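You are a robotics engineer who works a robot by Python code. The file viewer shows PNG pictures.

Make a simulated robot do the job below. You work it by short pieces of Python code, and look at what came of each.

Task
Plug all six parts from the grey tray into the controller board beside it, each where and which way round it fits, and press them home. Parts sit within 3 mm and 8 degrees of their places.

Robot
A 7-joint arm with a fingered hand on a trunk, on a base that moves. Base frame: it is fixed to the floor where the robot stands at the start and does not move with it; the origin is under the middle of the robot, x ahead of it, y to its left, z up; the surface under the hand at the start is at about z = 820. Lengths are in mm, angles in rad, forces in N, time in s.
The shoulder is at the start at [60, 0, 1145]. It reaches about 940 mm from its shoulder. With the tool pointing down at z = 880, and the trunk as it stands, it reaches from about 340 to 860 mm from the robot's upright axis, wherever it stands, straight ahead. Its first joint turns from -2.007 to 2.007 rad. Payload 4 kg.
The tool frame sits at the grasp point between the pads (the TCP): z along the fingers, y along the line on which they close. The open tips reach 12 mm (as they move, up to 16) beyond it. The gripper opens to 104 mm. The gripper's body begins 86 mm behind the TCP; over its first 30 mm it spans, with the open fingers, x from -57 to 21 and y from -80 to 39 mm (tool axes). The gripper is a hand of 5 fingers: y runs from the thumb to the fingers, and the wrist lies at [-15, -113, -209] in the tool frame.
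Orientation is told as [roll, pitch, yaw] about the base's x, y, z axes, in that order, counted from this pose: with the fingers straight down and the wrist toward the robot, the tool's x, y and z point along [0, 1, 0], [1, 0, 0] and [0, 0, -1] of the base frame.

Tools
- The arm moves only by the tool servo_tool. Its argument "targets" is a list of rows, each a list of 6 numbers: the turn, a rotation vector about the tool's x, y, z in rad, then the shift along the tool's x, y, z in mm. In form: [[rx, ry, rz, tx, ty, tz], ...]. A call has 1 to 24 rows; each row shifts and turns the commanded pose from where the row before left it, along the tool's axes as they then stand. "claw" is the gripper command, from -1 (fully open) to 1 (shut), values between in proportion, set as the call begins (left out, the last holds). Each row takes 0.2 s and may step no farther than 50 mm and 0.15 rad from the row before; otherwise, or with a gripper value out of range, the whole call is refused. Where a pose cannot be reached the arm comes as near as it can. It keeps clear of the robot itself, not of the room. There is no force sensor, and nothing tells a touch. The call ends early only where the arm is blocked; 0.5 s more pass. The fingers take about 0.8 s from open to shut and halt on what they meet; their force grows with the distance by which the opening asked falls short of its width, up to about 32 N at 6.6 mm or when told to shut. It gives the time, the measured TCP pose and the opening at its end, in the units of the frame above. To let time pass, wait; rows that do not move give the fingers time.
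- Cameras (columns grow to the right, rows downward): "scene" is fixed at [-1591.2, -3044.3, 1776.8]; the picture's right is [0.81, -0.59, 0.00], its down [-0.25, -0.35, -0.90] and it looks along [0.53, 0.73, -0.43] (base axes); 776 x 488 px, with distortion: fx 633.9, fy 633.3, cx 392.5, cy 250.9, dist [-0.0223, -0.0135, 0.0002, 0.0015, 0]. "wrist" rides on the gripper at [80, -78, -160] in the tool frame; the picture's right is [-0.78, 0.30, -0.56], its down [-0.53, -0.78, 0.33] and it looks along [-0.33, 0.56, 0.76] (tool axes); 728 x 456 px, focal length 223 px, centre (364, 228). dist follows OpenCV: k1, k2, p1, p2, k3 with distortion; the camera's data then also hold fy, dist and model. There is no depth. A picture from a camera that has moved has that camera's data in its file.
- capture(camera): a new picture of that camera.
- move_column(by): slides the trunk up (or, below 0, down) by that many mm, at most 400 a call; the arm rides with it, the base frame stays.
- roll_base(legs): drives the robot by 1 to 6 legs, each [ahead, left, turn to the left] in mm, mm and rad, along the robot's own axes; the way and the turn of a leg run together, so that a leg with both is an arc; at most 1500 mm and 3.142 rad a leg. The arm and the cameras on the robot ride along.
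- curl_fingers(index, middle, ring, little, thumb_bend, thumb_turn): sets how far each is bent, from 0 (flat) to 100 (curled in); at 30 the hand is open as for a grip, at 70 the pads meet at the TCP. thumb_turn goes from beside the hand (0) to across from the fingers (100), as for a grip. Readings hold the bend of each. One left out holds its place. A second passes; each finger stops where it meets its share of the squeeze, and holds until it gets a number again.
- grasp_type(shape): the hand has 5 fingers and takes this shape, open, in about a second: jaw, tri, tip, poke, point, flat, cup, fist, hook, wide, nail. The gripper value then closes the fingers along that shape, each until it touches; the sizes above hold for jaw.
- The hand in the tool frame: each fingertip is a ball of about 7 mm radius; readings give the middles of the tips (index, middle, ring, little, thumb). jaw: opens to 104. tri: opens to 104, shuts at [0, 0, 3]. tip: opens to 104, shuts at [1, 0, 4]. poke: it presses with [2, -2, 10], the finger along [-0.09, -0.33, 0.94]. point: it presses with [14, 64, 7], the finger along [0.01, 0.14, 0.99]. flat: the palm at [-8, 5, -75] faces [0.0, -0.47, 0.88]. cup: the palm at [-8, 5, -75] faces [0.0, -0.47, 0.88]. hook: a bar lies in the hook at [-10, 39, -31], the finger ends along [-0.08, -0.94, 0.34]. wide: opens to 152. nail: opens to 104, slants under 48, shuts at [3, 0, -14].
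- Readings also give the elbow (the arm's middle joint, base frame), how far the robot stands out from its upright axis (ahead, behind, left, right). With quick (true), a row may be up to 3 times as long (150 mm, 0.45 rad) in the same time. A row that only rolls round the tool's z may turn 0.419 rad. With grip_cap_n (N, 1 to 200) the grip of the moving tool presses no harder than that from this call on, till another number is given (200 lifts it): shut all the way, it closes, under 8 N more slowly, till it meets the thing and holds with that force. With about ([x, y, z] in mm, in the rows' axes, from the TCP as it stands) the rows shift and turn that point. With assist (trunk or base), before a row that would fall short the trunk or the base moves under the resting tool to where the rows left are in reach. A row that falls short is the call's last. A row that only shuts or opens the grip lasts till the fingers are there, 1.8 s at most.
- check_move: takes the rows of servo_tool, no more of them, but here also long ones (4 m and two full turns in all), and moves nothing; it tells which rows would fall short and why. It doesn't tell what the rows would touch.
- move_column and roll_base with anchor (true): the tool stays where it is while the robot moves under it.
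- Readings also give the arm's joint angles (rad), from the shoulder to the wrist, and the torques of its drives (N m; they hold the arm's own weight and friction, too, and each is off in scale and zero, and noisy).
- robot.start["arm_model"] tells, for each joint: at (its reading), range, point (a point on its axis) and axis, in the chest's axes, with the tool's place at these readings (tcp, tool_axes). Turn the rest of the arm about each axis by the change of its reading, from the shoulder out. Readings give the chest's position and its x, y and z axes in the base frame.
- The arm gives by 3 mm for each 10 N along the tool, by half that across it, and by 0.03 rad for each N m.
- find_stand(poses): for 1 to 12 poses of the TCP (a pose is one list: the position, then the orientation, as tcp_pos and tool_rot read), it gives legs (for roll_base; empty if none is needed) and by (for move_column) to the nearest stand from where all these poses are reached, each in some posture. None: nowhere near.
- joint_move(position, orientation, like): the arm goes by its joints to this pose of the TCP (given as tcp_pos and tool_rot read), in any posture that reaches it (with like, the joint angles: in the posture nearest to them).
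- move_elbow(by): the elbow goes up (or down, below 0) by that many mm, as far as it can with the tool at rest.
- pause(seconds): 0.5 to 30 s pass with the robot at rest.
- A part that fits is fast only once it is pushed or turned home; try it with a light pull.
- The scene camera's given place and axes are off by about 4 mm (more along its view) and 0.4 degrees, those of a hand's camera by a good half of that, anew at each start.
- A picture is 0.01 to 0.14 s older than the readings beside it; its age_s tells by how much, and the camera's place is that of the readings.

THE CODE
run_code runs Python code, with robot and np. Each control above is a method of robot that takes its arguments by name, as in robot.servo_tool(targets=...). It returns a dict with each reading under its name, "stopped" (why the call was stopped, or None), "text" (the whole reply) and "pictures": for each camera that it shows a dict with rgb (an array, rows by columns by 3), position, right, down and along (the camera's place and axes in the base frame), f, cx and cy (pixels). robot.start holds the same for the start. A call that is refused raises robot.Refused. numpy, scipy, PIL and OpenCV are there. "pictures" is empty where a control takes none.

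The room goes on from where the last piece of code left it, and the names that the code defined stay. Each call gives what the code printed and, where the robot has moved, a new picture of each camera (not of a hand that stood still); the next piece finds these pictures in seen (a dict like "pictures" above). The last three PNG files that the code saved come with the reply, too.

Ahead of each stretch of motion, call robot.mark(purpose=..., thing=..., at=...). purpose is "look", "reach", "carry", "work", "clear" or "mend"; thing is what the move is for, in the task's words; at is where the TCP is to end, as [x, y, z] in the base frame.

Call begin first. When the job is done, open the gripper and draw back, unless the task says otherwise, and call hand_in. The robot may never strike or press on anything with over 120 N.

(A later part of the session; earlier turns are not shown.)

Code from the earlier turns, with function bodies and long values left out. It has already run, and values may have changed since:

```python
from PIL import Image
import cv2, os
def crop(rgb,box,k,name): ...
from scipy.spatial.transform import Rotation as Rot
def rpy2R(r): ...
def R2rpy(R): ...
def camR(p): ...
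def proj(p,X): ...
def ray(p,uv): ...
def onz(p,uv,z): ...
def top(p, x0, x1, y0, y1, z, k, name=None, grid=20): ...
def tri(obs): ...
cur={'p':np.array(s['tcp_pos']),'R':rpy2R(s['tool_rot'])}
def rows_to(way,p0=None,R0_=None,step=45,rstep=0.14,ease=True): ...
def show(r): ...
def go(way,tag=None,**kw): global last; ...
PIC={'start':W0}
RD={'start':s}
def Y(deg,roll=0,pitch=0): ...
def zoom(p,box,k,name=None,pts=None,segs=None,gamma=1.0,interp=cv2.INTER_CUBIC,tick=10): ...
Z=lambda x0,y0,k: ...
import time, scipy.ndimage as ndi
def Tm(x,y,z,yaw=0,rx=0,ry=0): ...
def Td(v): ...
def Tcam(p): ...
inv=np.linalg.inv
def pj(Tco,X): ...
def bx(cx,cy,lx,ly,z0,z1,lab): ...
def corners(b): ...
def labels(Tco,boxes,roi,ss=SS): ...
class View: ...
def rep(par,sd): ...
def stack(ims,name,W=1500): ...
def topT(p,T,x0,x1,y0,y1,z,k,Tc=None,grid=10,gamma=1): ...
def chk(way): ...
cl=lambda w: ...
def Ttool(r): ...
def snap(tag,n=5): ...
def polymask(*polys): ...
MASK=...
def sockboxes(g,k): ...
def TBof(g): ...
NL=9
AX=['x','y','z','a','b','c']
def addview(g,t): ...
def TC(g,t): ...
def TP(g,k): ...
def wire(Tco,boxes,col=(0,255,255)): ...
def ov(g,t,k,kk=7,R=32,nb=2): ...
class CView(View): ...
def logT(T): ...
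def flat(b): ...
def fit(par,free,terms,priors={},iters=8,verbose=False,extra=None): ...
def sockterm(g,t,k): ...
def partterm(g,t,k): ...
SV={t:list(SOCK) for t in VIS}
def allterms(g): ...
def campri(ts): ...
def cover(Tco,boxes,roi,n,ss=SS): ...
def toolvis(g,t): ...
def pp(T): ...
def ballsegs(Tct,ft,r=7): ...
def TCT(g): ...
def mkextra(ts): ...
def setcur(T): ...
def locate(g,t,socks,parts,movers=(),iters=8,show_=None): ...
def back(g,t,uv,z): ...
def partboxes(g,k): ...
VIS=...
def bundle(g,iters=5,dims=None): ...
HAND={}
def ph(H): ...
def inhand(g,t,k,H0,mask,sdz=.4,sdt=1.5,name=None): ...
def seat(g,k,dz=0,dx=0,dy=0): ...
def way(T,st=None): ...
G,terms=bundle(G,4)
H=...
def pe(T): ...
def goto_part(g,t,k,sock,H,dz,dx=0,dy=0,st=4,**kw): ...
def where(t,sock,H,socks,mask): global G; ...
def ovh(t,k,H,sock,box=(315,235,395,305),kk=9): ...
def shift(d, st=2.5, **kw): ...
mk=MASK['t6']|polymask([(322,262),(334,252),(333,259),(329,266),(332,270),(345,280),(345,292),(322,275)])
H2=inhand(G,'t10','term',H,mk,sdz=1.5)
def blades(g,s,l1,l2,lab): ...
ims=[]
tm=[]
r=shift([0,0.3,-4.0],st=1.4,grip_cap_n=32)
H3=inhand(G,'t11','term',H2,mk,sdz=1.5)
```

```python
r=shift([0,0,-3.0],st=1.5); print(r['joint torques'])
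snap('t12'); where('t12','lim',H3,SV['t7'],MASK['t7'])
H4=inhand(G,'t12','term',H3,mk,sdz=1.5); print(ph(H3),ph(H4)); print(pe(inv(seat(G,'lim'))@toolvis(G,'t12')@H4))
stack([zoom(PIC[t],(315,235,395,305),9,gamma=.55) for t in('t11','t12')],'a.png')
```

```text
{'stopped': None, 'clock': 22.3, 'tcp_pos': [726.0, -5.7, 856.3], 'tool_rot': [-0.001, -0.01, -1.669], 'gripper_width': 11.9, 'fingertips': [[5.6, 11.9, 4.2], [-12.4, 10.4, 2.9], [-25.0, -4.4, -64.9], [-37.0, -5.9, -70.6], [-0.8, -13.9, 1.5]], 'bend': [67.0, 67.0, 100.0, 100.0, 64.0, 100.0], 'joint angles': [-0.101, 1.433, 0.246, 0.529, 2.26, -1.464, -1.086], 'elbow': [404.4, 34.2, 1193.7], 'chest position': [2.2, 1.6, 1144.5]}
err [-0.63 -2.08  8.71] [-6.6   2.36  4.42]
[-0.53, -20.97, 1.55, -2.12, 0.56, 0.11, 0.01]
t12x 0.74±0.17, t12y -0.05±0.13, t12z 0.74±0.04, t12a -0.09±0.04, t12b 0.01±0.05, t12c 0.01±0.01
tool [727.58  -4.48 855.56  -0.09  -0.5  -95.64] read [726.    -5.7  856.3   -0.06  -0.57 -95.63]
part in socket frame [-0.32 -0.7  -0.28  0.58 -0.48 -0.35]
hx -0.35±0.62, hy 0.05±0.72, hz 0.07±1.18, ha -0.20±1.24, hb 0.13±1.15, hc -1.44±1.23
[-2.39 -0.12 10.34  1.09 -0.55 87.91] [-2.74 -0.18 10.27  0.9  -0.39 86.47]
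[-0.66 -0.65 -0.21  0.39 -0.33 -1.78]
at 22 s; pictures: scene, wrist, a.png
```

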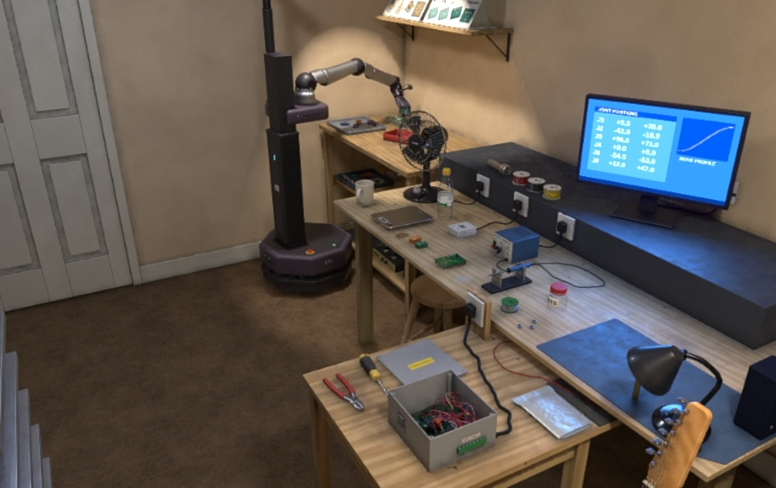

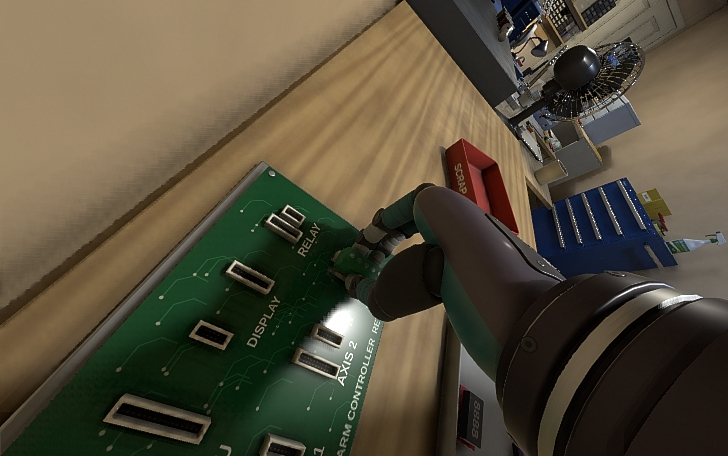

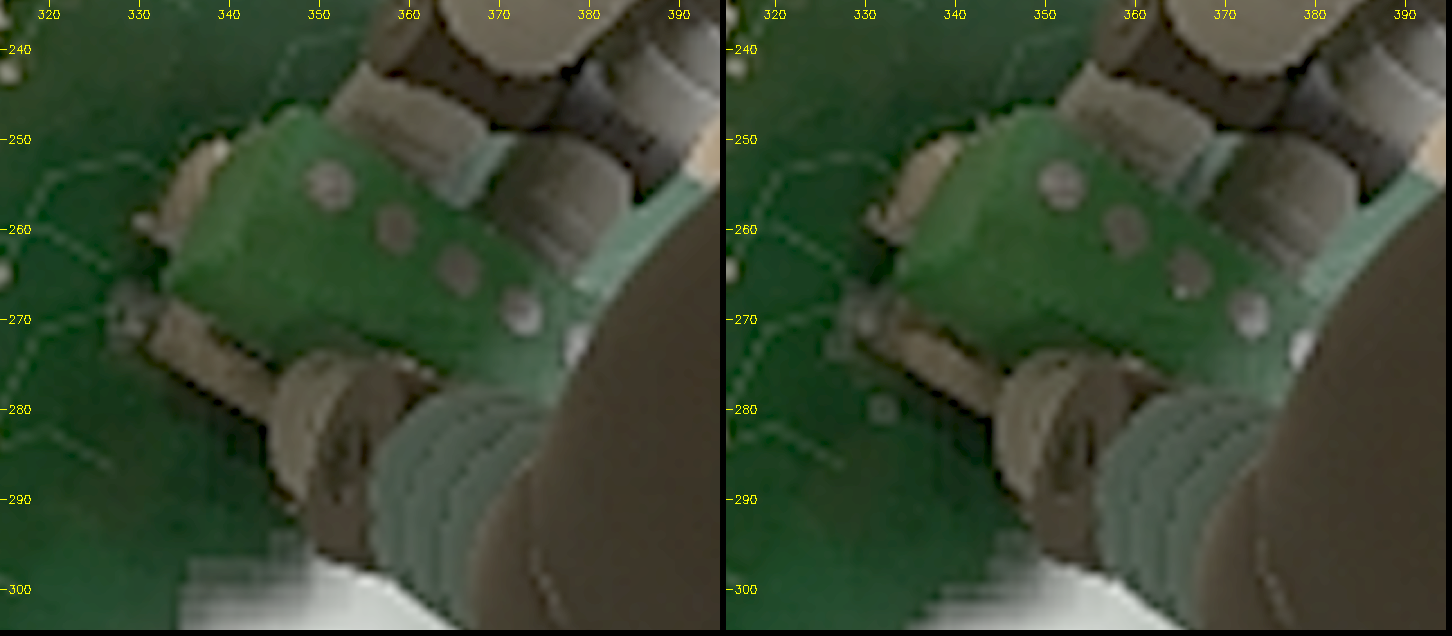

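```python
r=shift([0,-0.3,11.3],st=4); print(r['joint torques'])
snap('t13'); where('t13','lim',H3,SV['t7'],MASK['t7'])
H5=inhand(G,'t13','term',H3,mk,sdz=1.5); print(ph(H5)); print(pe(inv(seat(G,'lim'))@toolvis(G,'t13')@H5), cur['p'])
stack([zoom(PIC[t],(315,235,395,305),9,gamma=.55) for t in('t12','t13')],'a.png')
```

```text
{'stopped': None, 'clock': 23.5, 'tcp_pos': [725.6, -4.0, 857.0], 'tool_rot': [-0.005, -0.008, -1.669], 'gripper_width': 11.7, 'fingertips': [[5.6, 11.9, 4.2], [-12.4, 10.4, 2.9], [-25.0, -4.4, -64.9], [-37.0, -5.9, -70.6], [-0.8, -13.9, 1.5]], 'bend': [67.0, 67.0, 100.0, 100.0, 63.0, 100.0], 'joint angles': [-0.096, 1.415, 0.251, 0.559, 2.26, -1.459, -1.079], 'elbow': [404.1, 32.8, 1200.8], 'chest position': [4.4, 0.4, 1144.8]}
err [-0.99 -0.09 -1.89] [-4.21  6.14  4.4 ]
[-1.33, -36.53, 1.0, -6.3, -0.7, -2.06, -0.06]
t13x 1.47±0.17, t13y 0.12±0.12, t13z 0.07±0.04, t13a -0.13±0.04, t13b -0.07±0.05, t13c 0.26±0.01
tool [727.33  -4.42 856.5   -0.32  -0.42 -95.45] read [725.6   -4.   857.    -0.29  -0.46 -95.63]
part in socket frame [-0.61 -0.67  0.68  0.66 -0.24 -0.15]
hx 0.07±0.60, hy 0.40±0.72, hz -0.27±1.18, ha -0.06±1.23, hb 0.14±1.12, hc -1.36±1.21
[-2.3  -0.52 10.6   1.05 -0.38 86.56]
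[-0.53 -0.27  0.42  0.6  -0.09 -1.51] [726.59  -3.91 858.89]
at 24 s; pictures: scene, wrist, a.png
```

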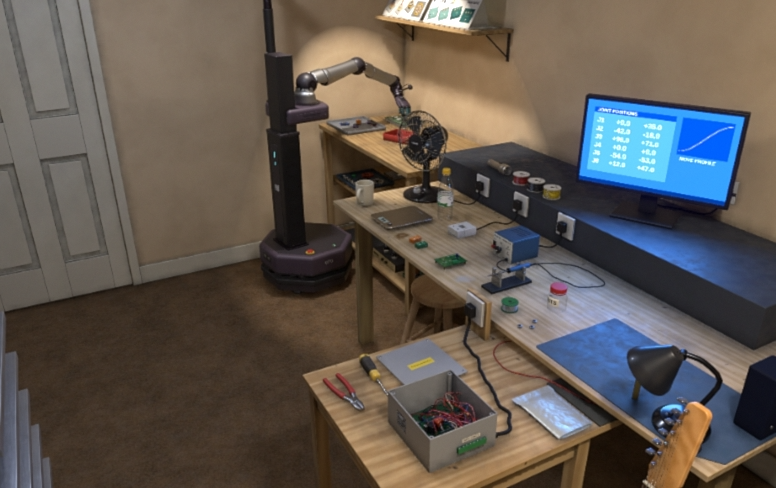

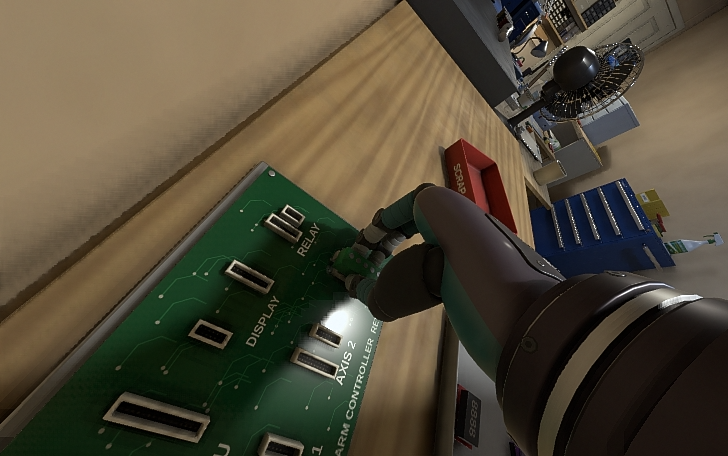

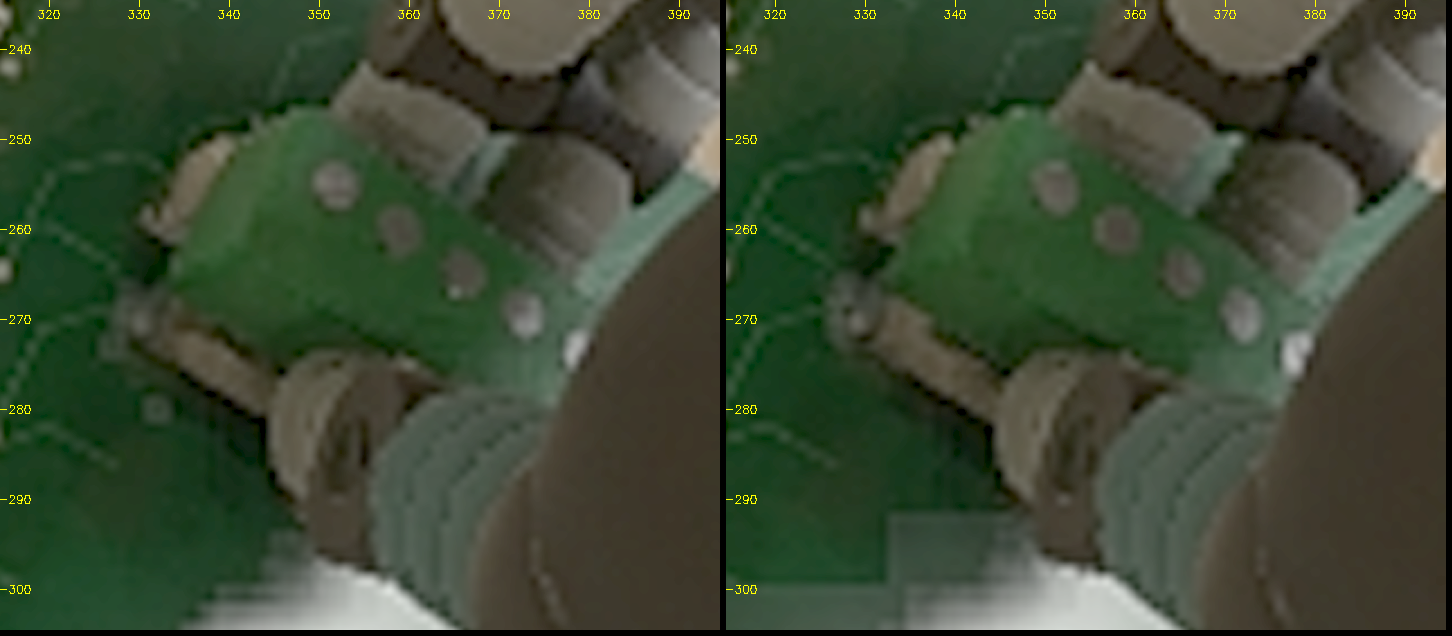

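```python
robot.mark(purpose='clear',thing='terminal block in LIMITS',at=(cur['p']+[0,0,35]).tolist())
r=go([(cur['p']+[0,0,-2],cur['R'],1),(cur['p']+[0,0,-2],cur['R'])],claw=cl(34))
def grasp(g,k,yaw_off,zball,dx=0,dy=0,tilt=0):
    """tool pose; zball: height of the ball middles over the part's underside; dx,dy in part axes"""
    Pp=TP(g,k); T=np.eye(4); T[:3,:3]=Y(g[k+'A']+yaw_off)@Rot.from_euler('y',tilt,degrees=True).as_matrix()
    T[:3,3]=(Pp@[dx,dy,zball,1])[:3]-T[:3,:3]@[-0.4,-0.6,2.6]; return T
Tg=grasp(G,'relay',0,15.5); print(pp(Tg))
robot.mark(purpose='reach',thing='orange relay',at=Tg[:3,3].tolist())
p0=cur['p'].copy(); q=Tg[:3,3]
r=go([(p0+[0,0,18],cur['R'],9),(p0+[-12,6,38],Y(-93),22),(q+[25,-16,46],Y(-47),40),(q+[4,-3,36],Tg[:3,:3],22),(q+[0,0,24],Tg[:3,:3],7)],claw=cl(42))
snap('r1')
```

```text
{'stopped': None, 'clock': 24.8, 'tcp_pos': [724.5, -4.5, 856.6], 'tool_rot': [-0.009, -0.007, -1.672], 'gripper_width': 35.3, 'fingertips': [[8.0, 23.4, 5.0], [-8.8, 24.2, 3.3], [-25.0, -7.2, -56.7], [-35.5, -9.2, -62.8], [0.0, -25.3, 2.2]], 'bend': [57.0, 57.0, 96.0, 97.0, 55.0, 100.0], 'joint angles': [-0.096, 1.419, 0.253, 0.553, 2.26, -1.464, -1.079], 'elbow': [404.8, 35.9, 1196.5], 'chest position': [3.4, 0.6, 1143.7]}
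err [-2.09 -0.59 -0.29] [-2.8  10.03  1.39]
[493.13 159.52 848.53   0.     0.   -44.13]
{'stopped': None, 'clock': 28.6, 'tcp_pos': [489.0, 157.7, 871.5], 'tool_rot': [-0.006, 0.004, -0.765], 'gripper_width': 39.5, 'fingertips': [[7.3, 27.8, 3.7], [-9.3, 28.0, 4.3], [-25.4, -6.5, -54.6], [-36.0, -8.4, -61.2], [-1.1, -28.7, 3.1]], 'bend': [54.0, 54.0, 95.0, 96.0, 55.0, 100.0], 'joint angles': [-0.368, 0.798, 0.267, 1.888, 1.817, -0.841, -0.716], 'elbow': [295.2, 90.1, 1387.6], 'chest position': [0.2, 0.7, 1144.3]}
err [-4.13 -1.82 -1.03] [-1.54  7.04  5.27]
at 29 s; pictures: scene, wrist
```

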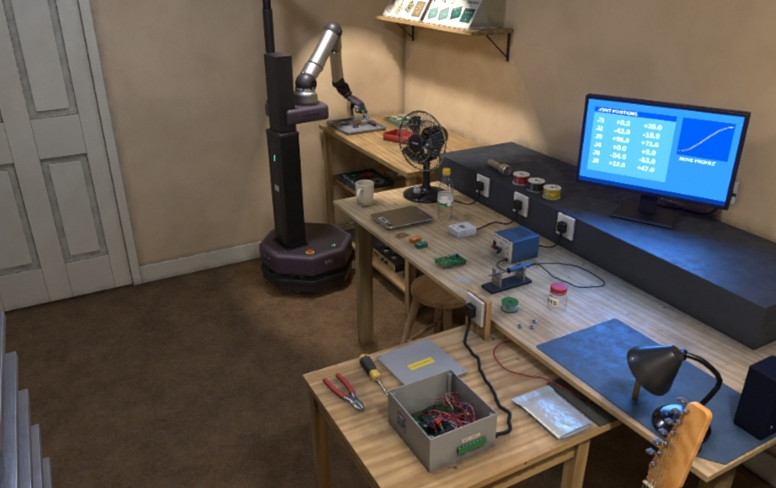

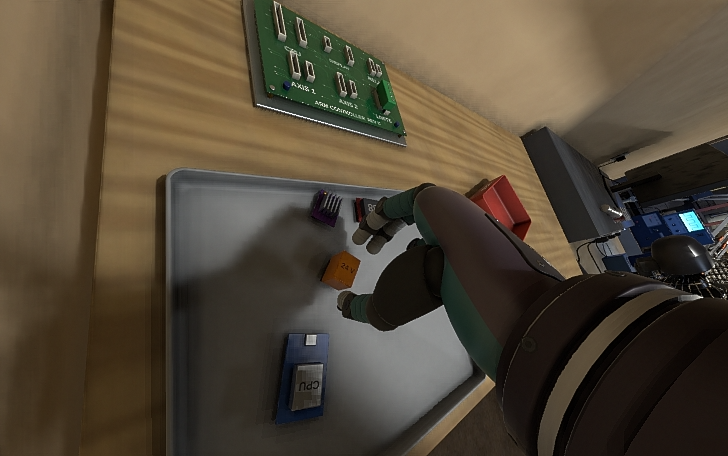

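```python
def handmask(t,grow=2.0):
    """rough mask of the hand from the fingertip readings"""
    ft=np.array(RD[t]['fingertips']); u=pj(TCT(G),ft); m=polymask([(412,200),(420,182),(445,182),(728,280),(728,456),(500,456),(490,380),(450,335),(438,306),(422,240)]).astype(np.uint8)
    I=lambda p:tuple(int(round(x)) for x in p)
    def chain(pts,rs):
        for a,b,r0,r1 in zip(pts[:-1],pts[1:],rs[:-1],rs[1:]):
            for f in np.linspace(0,1,12): cv2.circle(m,I(np.array(a)*(1-f)+np.array(b)*f),int(round(r0*(1-f)+r1*f+grow)),1,-1)
    for i in(0,1):
        d=np.array([0,0]) if i==0 else np.array([2,1])
        chain([u[i],u[i]+[9,-12]+d,(u[i]+[30,-29])*.7+(np.array([388,211])+i*np.array([20,12]))*.3,(425,198+i*14)],[7,8.5,11,14])
    th=u[4]; chain([th,th+[6,7],th+[22,9]],[8.5,10,13]); k=(th+[42,10])
    chain([k,(k+[432,270])/2+[-3,-6],(432,270)],[22,33,28])
    return m>0
MASK['r1']=handmask('r1')
im=PIC['r1']['rgb'].copy(); im[MASK['r1']]=im[MASK['r1']]//2+np.array([100,0,100],np.uint8)
zoom({'rgb':im},(300,180,460,345),5,'a.png',gamma=.7)
G=locate(G,'r1',['cpu','disp','ax1','ax2'],['drv1','cpu'],['relay'])
ims=[]
for t in('r1','t5','t2','t4'):
    Tco=inv(TC(G,t))@TP(G,'cpu'); uv=pj(Tco,corners(partboxes(G,'cpu')[0])); lo=np.maximum(uv.min(0)-8,0); hi=np.minimum(uv.max(0)+8,[728,456])
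    ims.append(zoom(PIC[t],(*lo,*hi),6,gamma=.5)); print(t,inv(Tco)[:3,3])
stack(ims,'b.png')
```

```text
r1x -0.38±0.19, r1y 0.64±0.17, r1z -0.22±0.20, r1a -0.05±0.04, r1b -0.08±0.04, r1c 0.06±0.02, relayX 492.69±0.11, relayY 159.31±0.12, relayA -44.07±0.41
tool [490.39 159.3  873.04  -0.52   0.28 -43.84] read [489.   157.7  871.5   -0.34   0.23 -43.83]
r1 [ 35.73  80.21 200.37]
t5 [ 36.68 -65.49 170.47]
t2 [ 85.61  19.16 213.46]
t4 [ 87.13  14.97 170.64]
at 29 s; pictures: a.png, b.png
```

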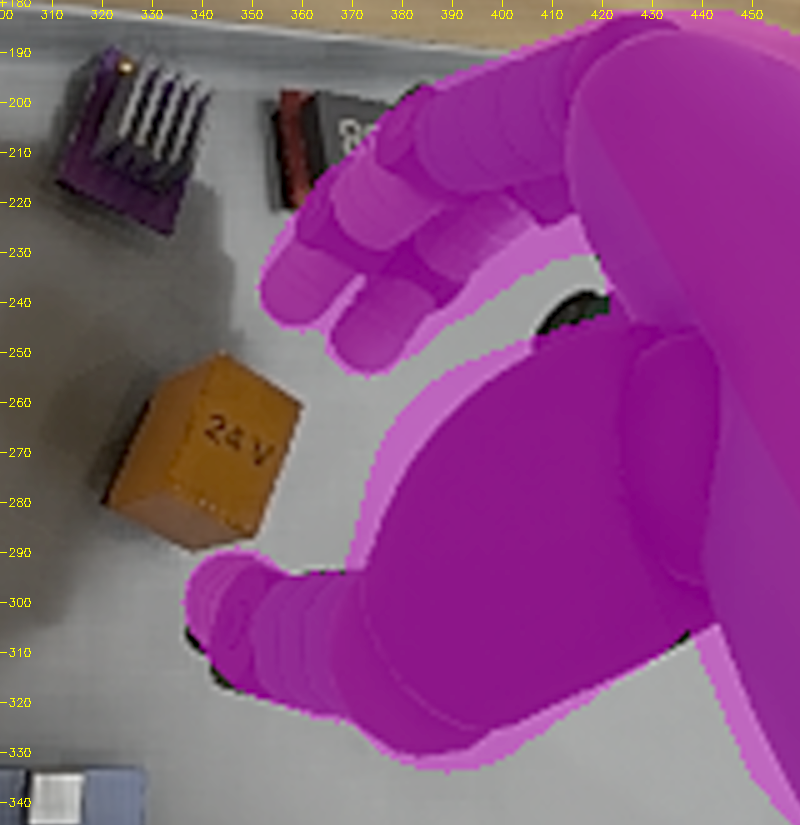

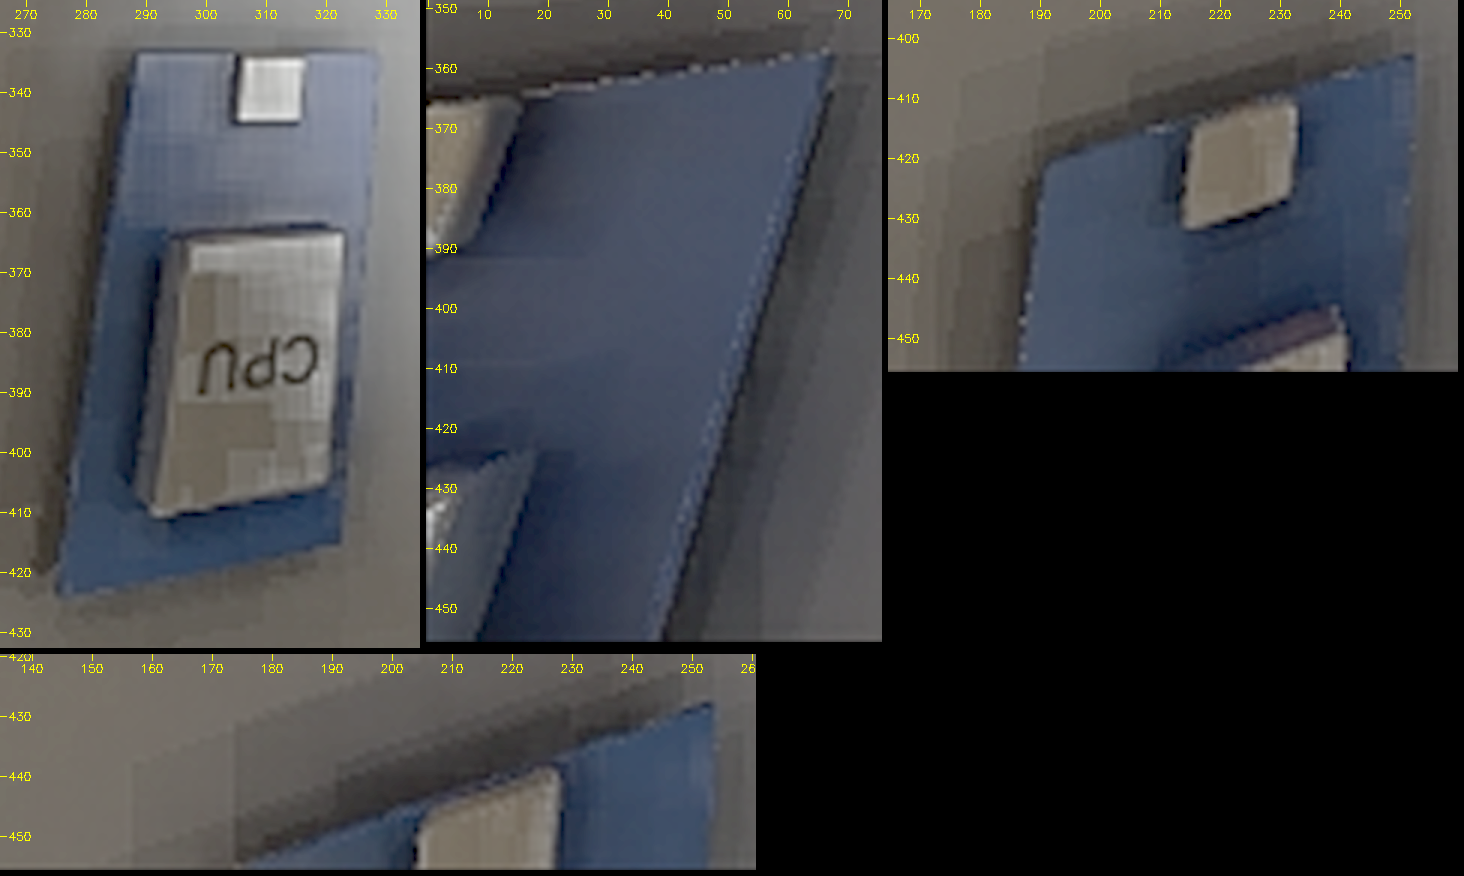

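```python
setcur(toolvis(G,'r1'))
Tg=grasp(G,'relay',0,15.5,dy=0.2); q=Tg[:3,3]
r=go([(q+[0,0,17],Tg[:3,:3],8),(q,Tg[:3,:3],7)])
snap('r2'); MASK['r2']=handmask('r2'); G=locate(G,'r2',['cpu','disp','ax1','ax2'],['drv1','cpu'],['relay'])
print(ph(inv(toolvis(G,'r2'))@TP(G,'relay')))
zoom(PIC['r2'],(310,215,410,315),9,'a.png',gamma=.6);
```

```text
{'stopped': None, 'clock': 29.9, 'tcp_pos': [494.0, 156.7, 849.6], 'tool_rot': [0.001, -0.006, -0.774], 'gripper_width': 39.5, 'fingertips': [[7.3, 27.8, 3.7], [-9.3, 28.0, 4.3], [-25.4, -6.5, -54.6], [-36.0, -8.4, -61.2], [-1.1, -28.7, 3.1]], 'bend': [54.0, 54.0, 95.0, 96.0, 55.0, 100.0], 'joint angles': [-0.387, 0.864, 0.241, 1.866, 1.761, -0.826, -0.637], 'elbow': [307.8, 101.0, 1373.9], 'chest position': [0.3, 0.8, 1144.3]}
err [ 0.47 -2.62  1.07] [-3.47 -5.   -4.83]
r2x -0.10±0.18, r2y 0.60±0.14, r2z -0.57±0.17, r2a -0.00±0.04, r2b 0.03±0.04, r2c -0.10±0.02, relayX 492.77±0.11, relayY 159.18±0.13, relayA -44.41±0.43
tool [494.89 159.09 849.07   0.02  -0.26 -44.36] read [494.   156.7  849.6    0.06  -0.34 -44.35]
[-1.42 -1.67 18.62 -0.02  0.26 -0.05]
at 30 s; pictures: scene, wrist, a.png
```

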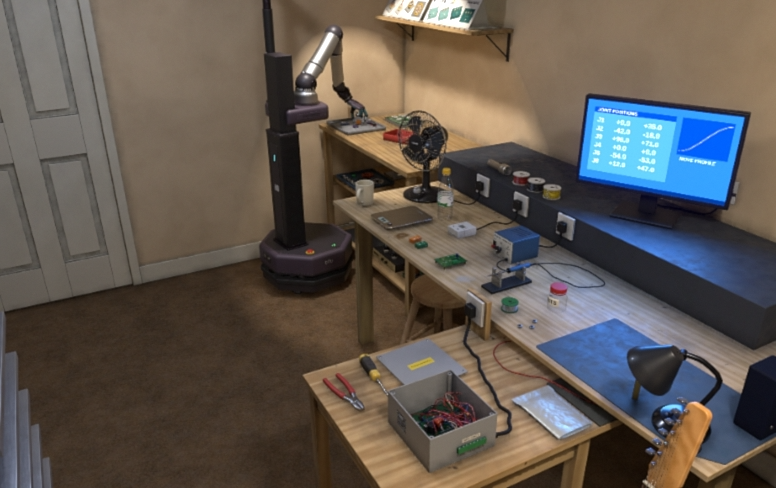

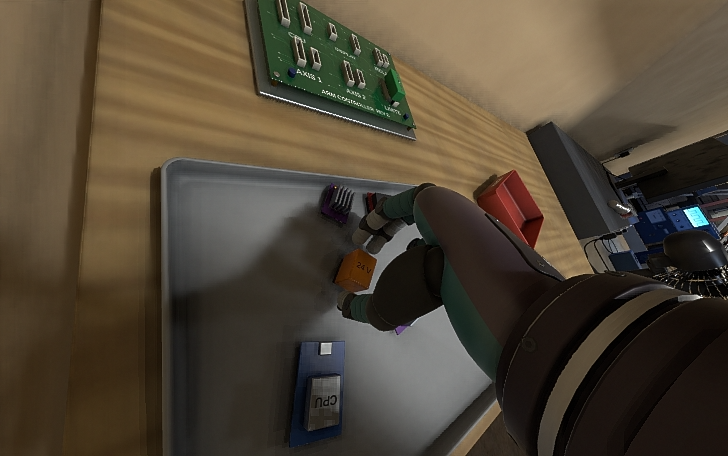

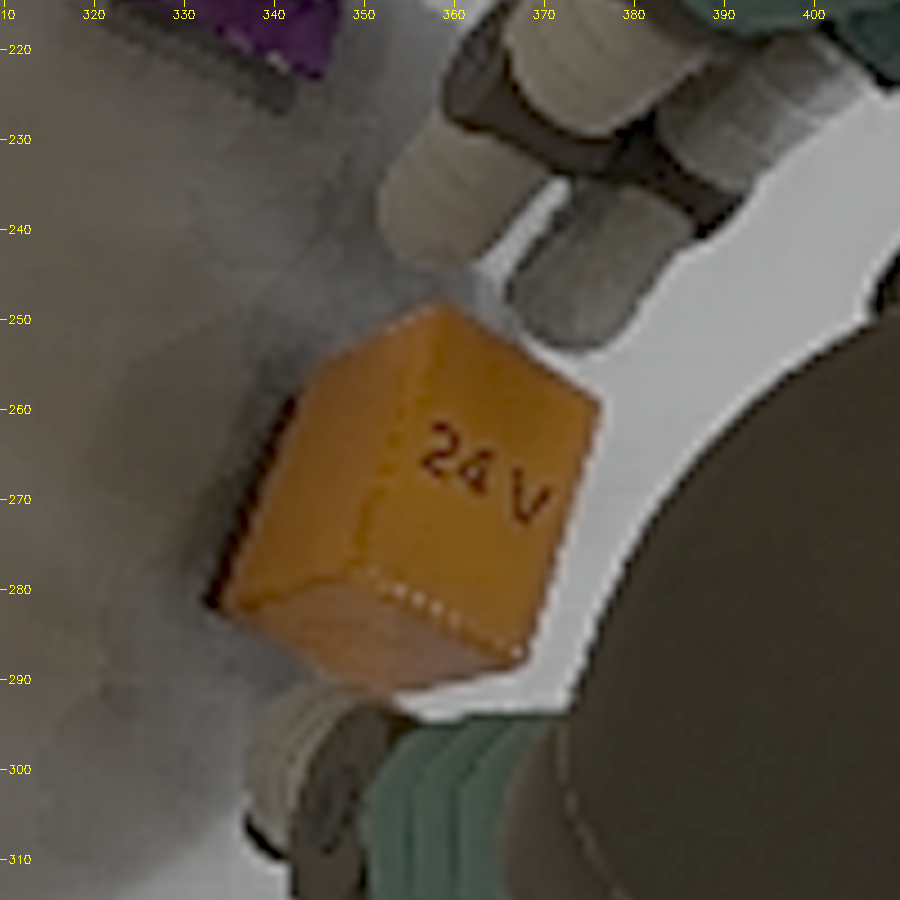

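```python
r=robot.servo_tool(targets=[[0]*6],claw=1,grip_cap_n=20); last=r; show(r)
snap('r3'); MASK['r3']=handmask('r3')
def mshow(t,box=(315,220,400,310),k=8,m=None):
    im=PIC[t]['rgb'].copy(); m=MASK[t] if m is None else m; e=m&~ndi.binary_erosion(m); im[e]=(255,0,255); return zoom({'rgb':im},box,k,gamma=.6,interp=cv2.INTER_NEAREST)
stack([zoom(PIC['r3'],(315,220,400,310),8,gamma=.6),mshow('r3')],'a.png')
```

```text
{'stopped': None, 'clock': 31.2, 'tcp_pos': [493.6, 157.2, 849.3], 'tool_rot': [0.003, -0.004, -0.775], 'gripper_width': 24.2, 'fingertips': [[8.0, 19.2, 3.5], [-9.6, 21.4, 4.3], [-24.9, -6.5, -57.9], [-35.7, -8.2, -65.1], [0.1, -17.9, 2.7]], 'bend': [60.0, 60.0, 97.0, 98.0, 62.0, 100.0], 'joint angles': [-0.389, 0.866, 0.241, 1.866, 1.761, -0.826, -0.637], 'elbow': [307.8, 101.0, 1373.9], 'chest position': [0.3, 0.8, 1144.3]}
at 31 s; pictures: scene, wrist, a.png
```

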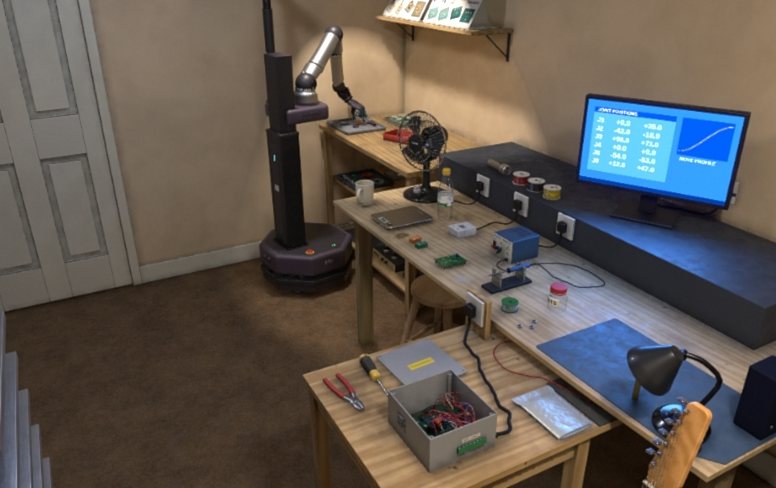

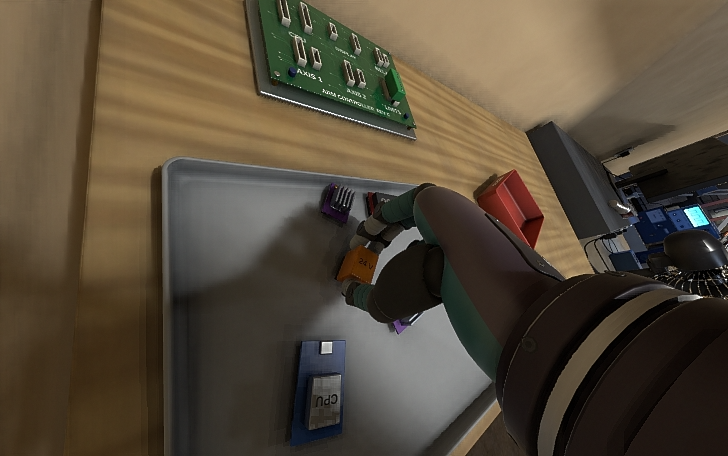

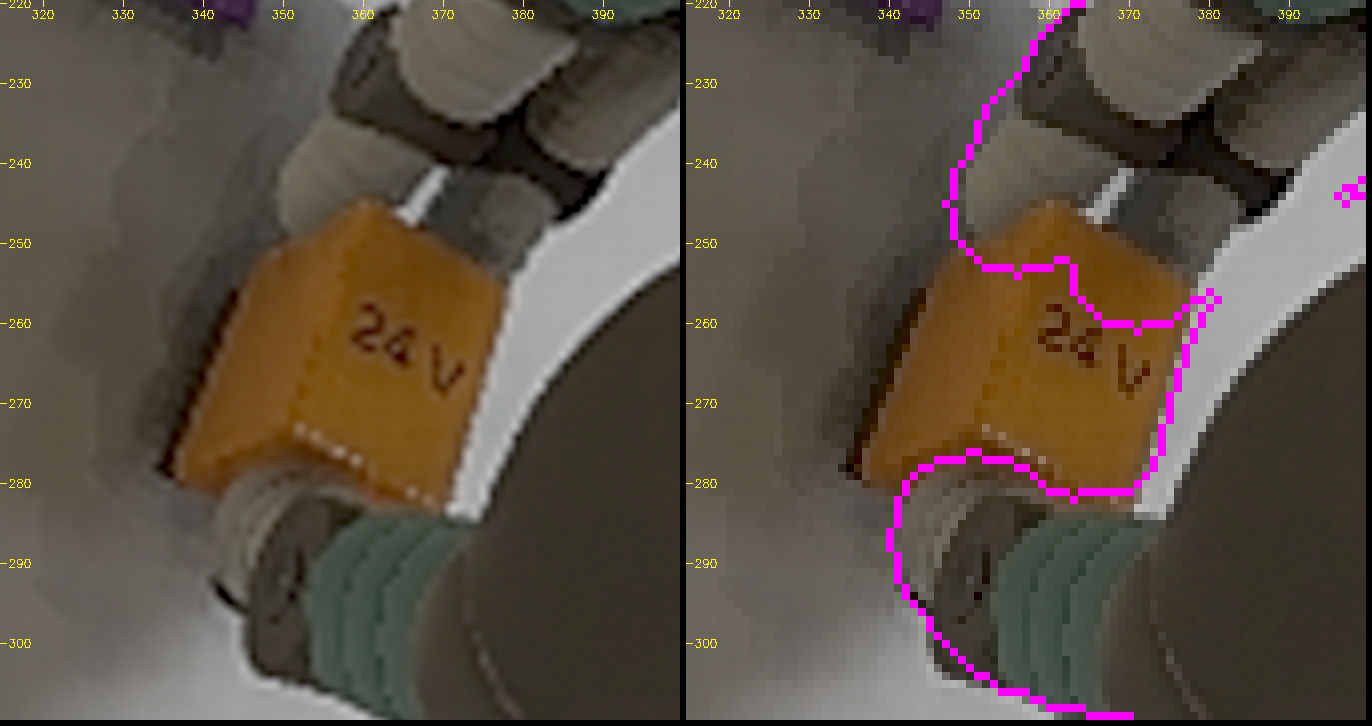

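```python
class LView(View):
    """local background, shaded faces"""
    def __init__(s,pic,Tco,boxes,n,mask=None,pad=2,M=None,floor=4):
        View.__init__(s,pic,Tco,boxes,n,mask,pad=pad+3)
        if not s.ok: return
        s.M=np.array([[.33,.33,.33],[1,-1,0],[-.5,-.5,1]],np.float32) if M is None else M; s.floor=floor
        Cv=cover(Tco,boxes,s.roi,n); d=ndi.distance_transform_edt(Cv[...,0]>0.9)
        x0,y0,x1,y1=s.roi; ok=np.ones(d.shape,bool) if mask is None else ~mask[y0:y1,x0:x1]
        src=((d>=1.4)&ok).astype(np.float32); I=s.I@s.M.T
        bg=(cv2.GaussianBlur(I*src[...,None],(0,0),0.9)+1e-3*cv2.GaussianBlur(I*src[...,None],(0,0),2.5))/(cv2.GaussianBlur(src,(0,0),0.9)+1e-3*cv2.GaussianBlur(src,(0,0),2.5)+1e-12)[...,None]
        bg[src>0]=I[src>0]
        s.m=m=(d<=pad)&ok; s.y=I[m]; s.bg=bg[m]; s.w=np.ones(m.sum(),np.float32); s.ok=m.sum()>40
        vv,uu=np.nonzero(m); s.uv=np.stack([uu/m.shape[1]-.5,vv/m.shape[0]-.5],1)*2
        s.big=[k for k in range(1,n) if Cv[m][:,k].sum()>60]
    def res(s,Tco,boxes,refit=False):
        Cv=cover(Tco,boxes,s.roi,s.n)[s.m].astype(float); A=np.concatenate([Cv[:,1:]]+[Cv[:,k:k+1]*s.uv for k in s.big],1); b=Cv[:,:1]*s.bg; y=s.y-b
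        lam=np.r_[np.ones(s.n-1)*.02,np.ones(2*len(s.big))*.3]
        for it in range(3 if refit else 1):
            Aw=A*s.w[:,None]**2; s.col=np.linalg.solve(Aw.T@A+np.diag(lam),Aw.T@y+.02*(lam<.1)[:,None]*s.y.mean(0)); r=A@s.col-y
            if refit:
                e=np.linalg.norm(r,axis=1); s.sig=max(s.floor,1.5*np.median(e)); s.w=(1/np.sqrt(1+(e/(2*s.sig))**2)).astype(np.float32)
        s.pred=A@s.col+b
        return (r*s.w[:,None]).ravel()/s.sig
    def pair(s,k=8):
        Ci=inv(s.M).T; o=s.I.copy(); o[s.m]=s.pred@Ci; d=np.zeros_like(o)+128; d[s.m]=128+(s.y-s.pred)@Ci*2
        im=np.clip(np.concatenate([s.I,o,d],1),0,255); return cv2.resize((255*(im/255)**0.65).astype(np.uint8),None,fx=k,fy=k,interpolation=cv2.INTER_CUBIC)
def partterm(g,t,k):
    fn=lambda g:(inv(TC(g,t))@TP(g,k),partboxes(g,k))
    V=LView(PIC[t],*fn(g),NL,MASK.get(t),floor=6); V.name=(t,k); return (V,fn) if V.ok else None
def inhand(g,t,k,H0,mask,sdz=.4,sdt=1.5,name=None,coarse=True,quiet=False):
    g=dict(g); g.update({'h'+a:0. for a in AX}); Tct=TCT(g)
    fn=lambda g:(Tct@H0@Td([g['h'+a] for a in AX]),partboxes(g,k))
    fr_={'h'+a:(.3 if a in 'xyz' else .8) for a in AX}; pr_={'hx':(0,3),'hy':(0,3),'hz':(0,sdz),'ha':(0,sdt),'hb':(0,sdt),'hc':(0,5)}
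    for rnd in range(-2*coarse,3):
        V=CView(PIC[t],*fn(g),NL,mask,pad=3) if rnd<0 else LView(PIC[t],*fn(g),NL,mask); g,sd=fit(g,fr_,[(V,fn)],pr_,iters=6)
    if not quiet: rep(g,sd)
    if name: Image.fromarray(V.pair(8)).save(name)
    return H0@Td([g['h'+a] for a in AX])
def thumbmask(t,grow=1.5):
    ft=np.array(RD[t]['fingertips']); th=pj(TCT(G),ft)[4]; m=polymask([(412,200),(420,182),(445,182),(728,280),(728,456),(500,456),(490,380),(450,335),(438,306),(422,240)]).astype(np.uint8)
    I=lambda p:tuple(int(round(x)) for x in p)
    def chain(pts,rs):
        for a,b,r0,r1 in zip(pts[:-1],pts[1:],rs[:-1],rs[1:]):
            for f in np.linspace(0,1,12): cv2.circle(m,I(np.array(a)*(1-f)+np.array(b)*f),int(round(r0*(1-f)+r1*f+grow)),1,-1)
    chain([th,th+[6,8],th+[22,9]],[8.3,10.5,12.5]); k=th+[42,9]; chain([k,(k+[432,270])/2+[-1,-4],(432,270)],[20,29,28])
    return m>0
MASK['r2']=thumbmask('r2'); MASK['r2']|=polymask([(345,190),(420,180),(420,235),(390,243),(350,236)])
VIS['r1']=['relay','drv1','cpu']; SV['r1']=['cpu','disp','ax1','ax2']; VIS['r2']=['relay','drv1','cpu']; SV['r2']=['cpu','disp','ax1','ax2']
G['relayX'],G['relayY']=492.5,159.5
t0=time.time(); G,terms=bundle(G,4); print(time.time()-t0)
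stack([V.pair(4) for V,_ in terms if V.name[1] in('relay','cpu')],'a.png')
```

```text
0 70868 1.16 | 1 70860 0.3 | 2 70813 0.21 | 3 70683 0.21 | mx -0.22±0.25, my 1.61±0.34, mz 1.62±0.77, ma -0.21±0.06, mb 0.09±0.04, mc 0.03±0.07, bx 766.18±0.32, by 57.87±0.51, bz 845.48±0.72, byaw -7.40±0.09, tz 830.60±0.72, drv2X 438.87±0.31, drv2Y 114.42±0.49, drv2A -82.87±0.11, termX 416.55±0.30, termY 26.13±0.51, termA 37.91±0.18, dispX 549.18±0.29, dispY 83.76±0.44, dispA 166.22±0.13, drv1X 561.01±0.33, drv1Y 145.00±0.44, drv1A -36.63±0.12, relayX 492.34±0.34, relayY 159.21±0.46, relayA -44.12±0.11, cpuX 424.24±0.40, cpuY 212.25±0.51, cpuA -24.44±0.11, termoX 495.20±0.30, termoY 79.20±0.46, termoA 37.99±0.19, sw 8.97±0.02, st 1.61±0.02, sh 7.27±0.04, term_L 41.18±0.12, term_W 16.33±0.07, term_H 15.75±0.09, bh 6.72±0.14, bw 4.76±0.11, pt 1.69±0.05, dp_L 31.91±0.08, dp_W 45.84±0.09, dp_l 23.14±0.10, dp_w 39.40±0.10, dp_h 8.67±0.09, dv_L 35.76±0.08, dv_W 26.87±0.07, dv_l 21.77±0.06, dv_w 17.60±0.03, dv_h 13.95±0.05, rl_L 28.63±0.04, rl_W 20.37±0.04, rl_H 23.97±0.07, cp_L 57.56±0.08, cp_W 35.90±0.08, cp_l 27.65±0.07, cp_w 21.59±0.06, cp_h 8.33±0.10, cp_o 5.78±0.05, cpu_x 34.60±0.07, cpu_y 68.93±0.03, cpu_s 28.07±0.03, cpu_l1 56.34±0.15, cpu_l2 42.19±0.05, disp_x 37.64±0.07, disp_y -3.20±0.04, disp_s 38.05±0.03, disp_l1 20.11±0.07, disp_l2 30.05±0.09, relay_x 37.73±0.09, relay_y -73.31±0.08, relay_s 14.08±0.06, relay_l1 28.17±0.14, relay_l2 18.15±0.15, ax1_x -32.54±0.07, ax1_y 63.92±0.04, ax1_s 19.07±0.03, ax1_l1 34.45±0.12, ax1_l2 24.01±0.08, ax2_x -32.49±0.07, ax2_y -1.26±0.05, ax2_s 19.07±0.03, ax2_l1 34.23±0.09, ax2_l2 24.08±0.13, lim_x -32.34±0.11, lim_y -66.37±0.07, lim_s 10.52±0.05, lim_l1 32.16±0.18, lim_l2 42.11±0.18, term_p 7.56±0.04, term_o -2.06±0.06, dv_t 1.59±0.02, dv_b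 3.26±0.26, dv_ex 14.98±0.09, dv_ey 8.67±0.08
83.55587697029114
at 31 s; pictures: none, as the robot has not moved
```

```python
G=locate(G,'r3',['cpu','disp','ax1','ax2'],['drv1','cpu'])
H0=inv(toolvis(G,'r2'))@TP(G,'relay'); print('before',ph(H0))
print('single view',ph(inhand(G,'r2','relay',H0,MASK['r2'],sdz=.05,sdt=.05,coarse=False)))
print('single view free',ph(inhand(G,'r2','relay',H0,MASK['r2'],sdz=.5,sdt=3,coarse=False)))
H0=inv(toolvis(G,'r3'))@TP(G,'relay')@Tm(3,0,0)
mr=thumbmask('r3')
H=inhand(G,'r3','relay',H0,mr,sdz=.4,sdt=3,name='b.png'); print(ph(H)); HAND['relay']=H
stack([mshow('r3',m=mr)],'a.png')
```

```text
r3x -0.62±0.15, r3y 0.18±0.13, r3z -0.62±0.14, r3a 0.04±0.04, r3b -0.02±0.03, r3c -0.08±0.01
tool [494.28 159.25 848.69   0.09  -0.25 -44.36] read [493.6  157.2  849.3    0.17  -0.23 -44.4 ]
before [-1.25 -2.03 18.39 -0.05  0.29  0.23]
hx 0.18±0.07, hy 0.08±0.06, hz -0.01±0.05, ha 0.00±0.05, hb 0.00±0.05, hc -0.27±0.33
single view [-1.17 -1.85 18.4  -0.05  0.3  -0.04]
hx 0.38±0.21, hy -0.18±0.18, hz -0.94±0.32, ha 1.07±0.44, hb 1.61±0.49, hc -0.83±0.39
single view free [-1.43 -1.65 19.33  1.    1.92 -0.6 ]
hx -0.25±0.26, hy -0.34±0.18, hz -0.28±0.33, ha 0.97±0.47, hb 2.91±0.52, hc -1.27±0.40
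[-1.75  1.32 18.38  0.84  3.17 -1.01]
at 31 s; pictures: b.png, a.png
```

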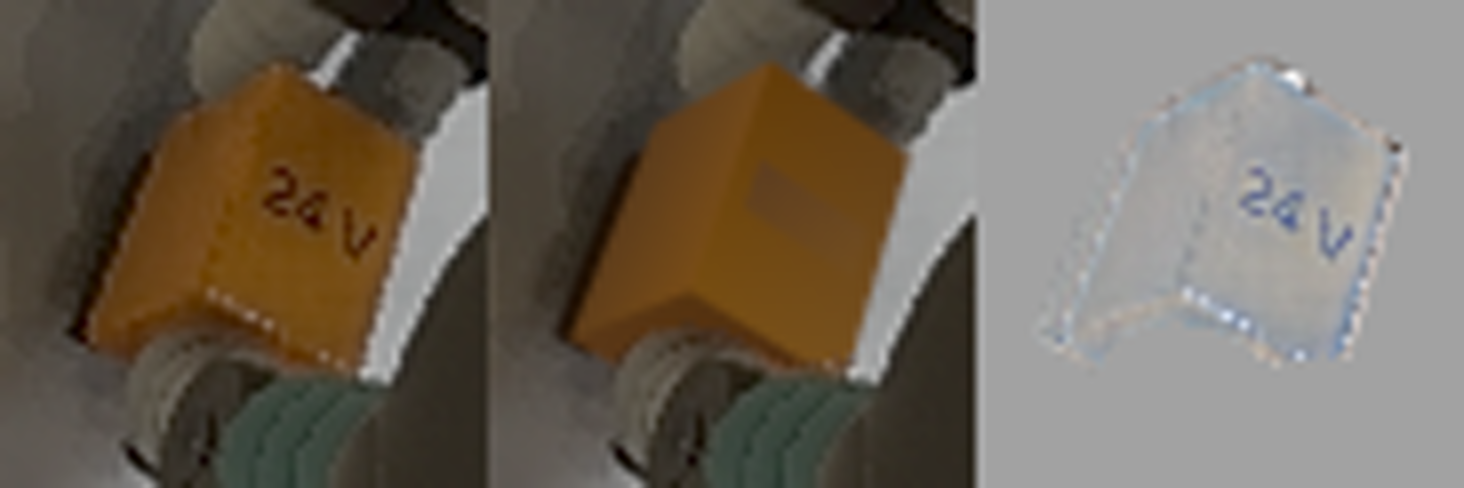

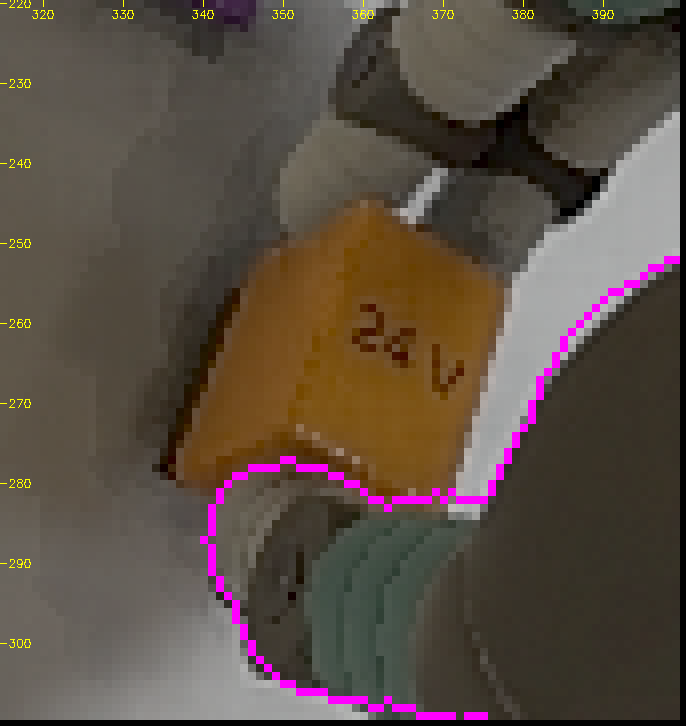

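```python
Ht=inv(toolvis(G,'r2'))@TP(G,'relay')
Hf=inhand(G,'r2','relay',Ht,MASK['r2']&thumbmask('r2')|mr,sdz=.4,sdt=3,coarse=False); BIAS=inv(Hf)@Ht; print(pe(BIAS))
Hraw=H; H=Hraw@BIAS; print(ph(H)); HAND['relay']=H
Tg=seat(G,'relay',12)@inv(H); print(pp(Tg))
setcur(toolvis(G,'r3'))
robot.mark(purpose='carry',thing='relay to the RELAY sockets',at=(seat(G,'relay')@inv(H))[:3,3].tolist())
p0=cur['p'].copy(); q=Tg[:3,3]
r=go([(p0+[0,0,12],cur['R'],6),(p0+[5,-3,36],cur['R'],15),(p0+[35,-20,56],Y(-40),30),(q+[-30,18,26],Y(-10),40),(q+[-4,2,11],Tg[:3,:3],20),way(Tg,6)])
snap('r4')
zoom(PIC['r4'],(300,215,410,325),9,'b.png',gamma=.6);
```

```text
hx 0.03±0.24, hy 0.06±0.17, hz -0.24±0.34, ha 0.68±0.44, hb 0.60±0.69, hc -0.06±0.42
[-0.03 -0.06  0.24 -0.69 -0.6   0.06]
[-1.81  1.3  18.14  0.16  2.57 -0.96]
[792.26 -17.6  875.53  -0.2   -2.57  -6.44]
{'stopped': None, 'clock': 35.0, 'tcp_pos': [791.8, -20.1, 874.8], 'tool_rot': [-0.002, -0.043, -0.113], 'gripper_width': 22.4, 'fingertips': [[9.7, 20.3, 4.5], [-9.6, 21.4, 4.3], [-24.8, -4.9, -64.9], [-36.3, -6.1, -71.5], [0.1, -17.9, 2.7]], 'bend': [60.0, 60.0, 100.0, 100.0, 62.0, 100.0], 'joint angles': [0.3, 1.234, 0.56, 1.03, 1.937, -0.438, -2.314], 'elbow': [377.4, -99.8, 1262.7], 'chest position': [4.3, 0.8, 1145.9]}
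err [-0.46 -2.5  -0.73] [ 1.7  1.6 -0.6]
at 35 s; pictures: scene, wrist, b.png
```

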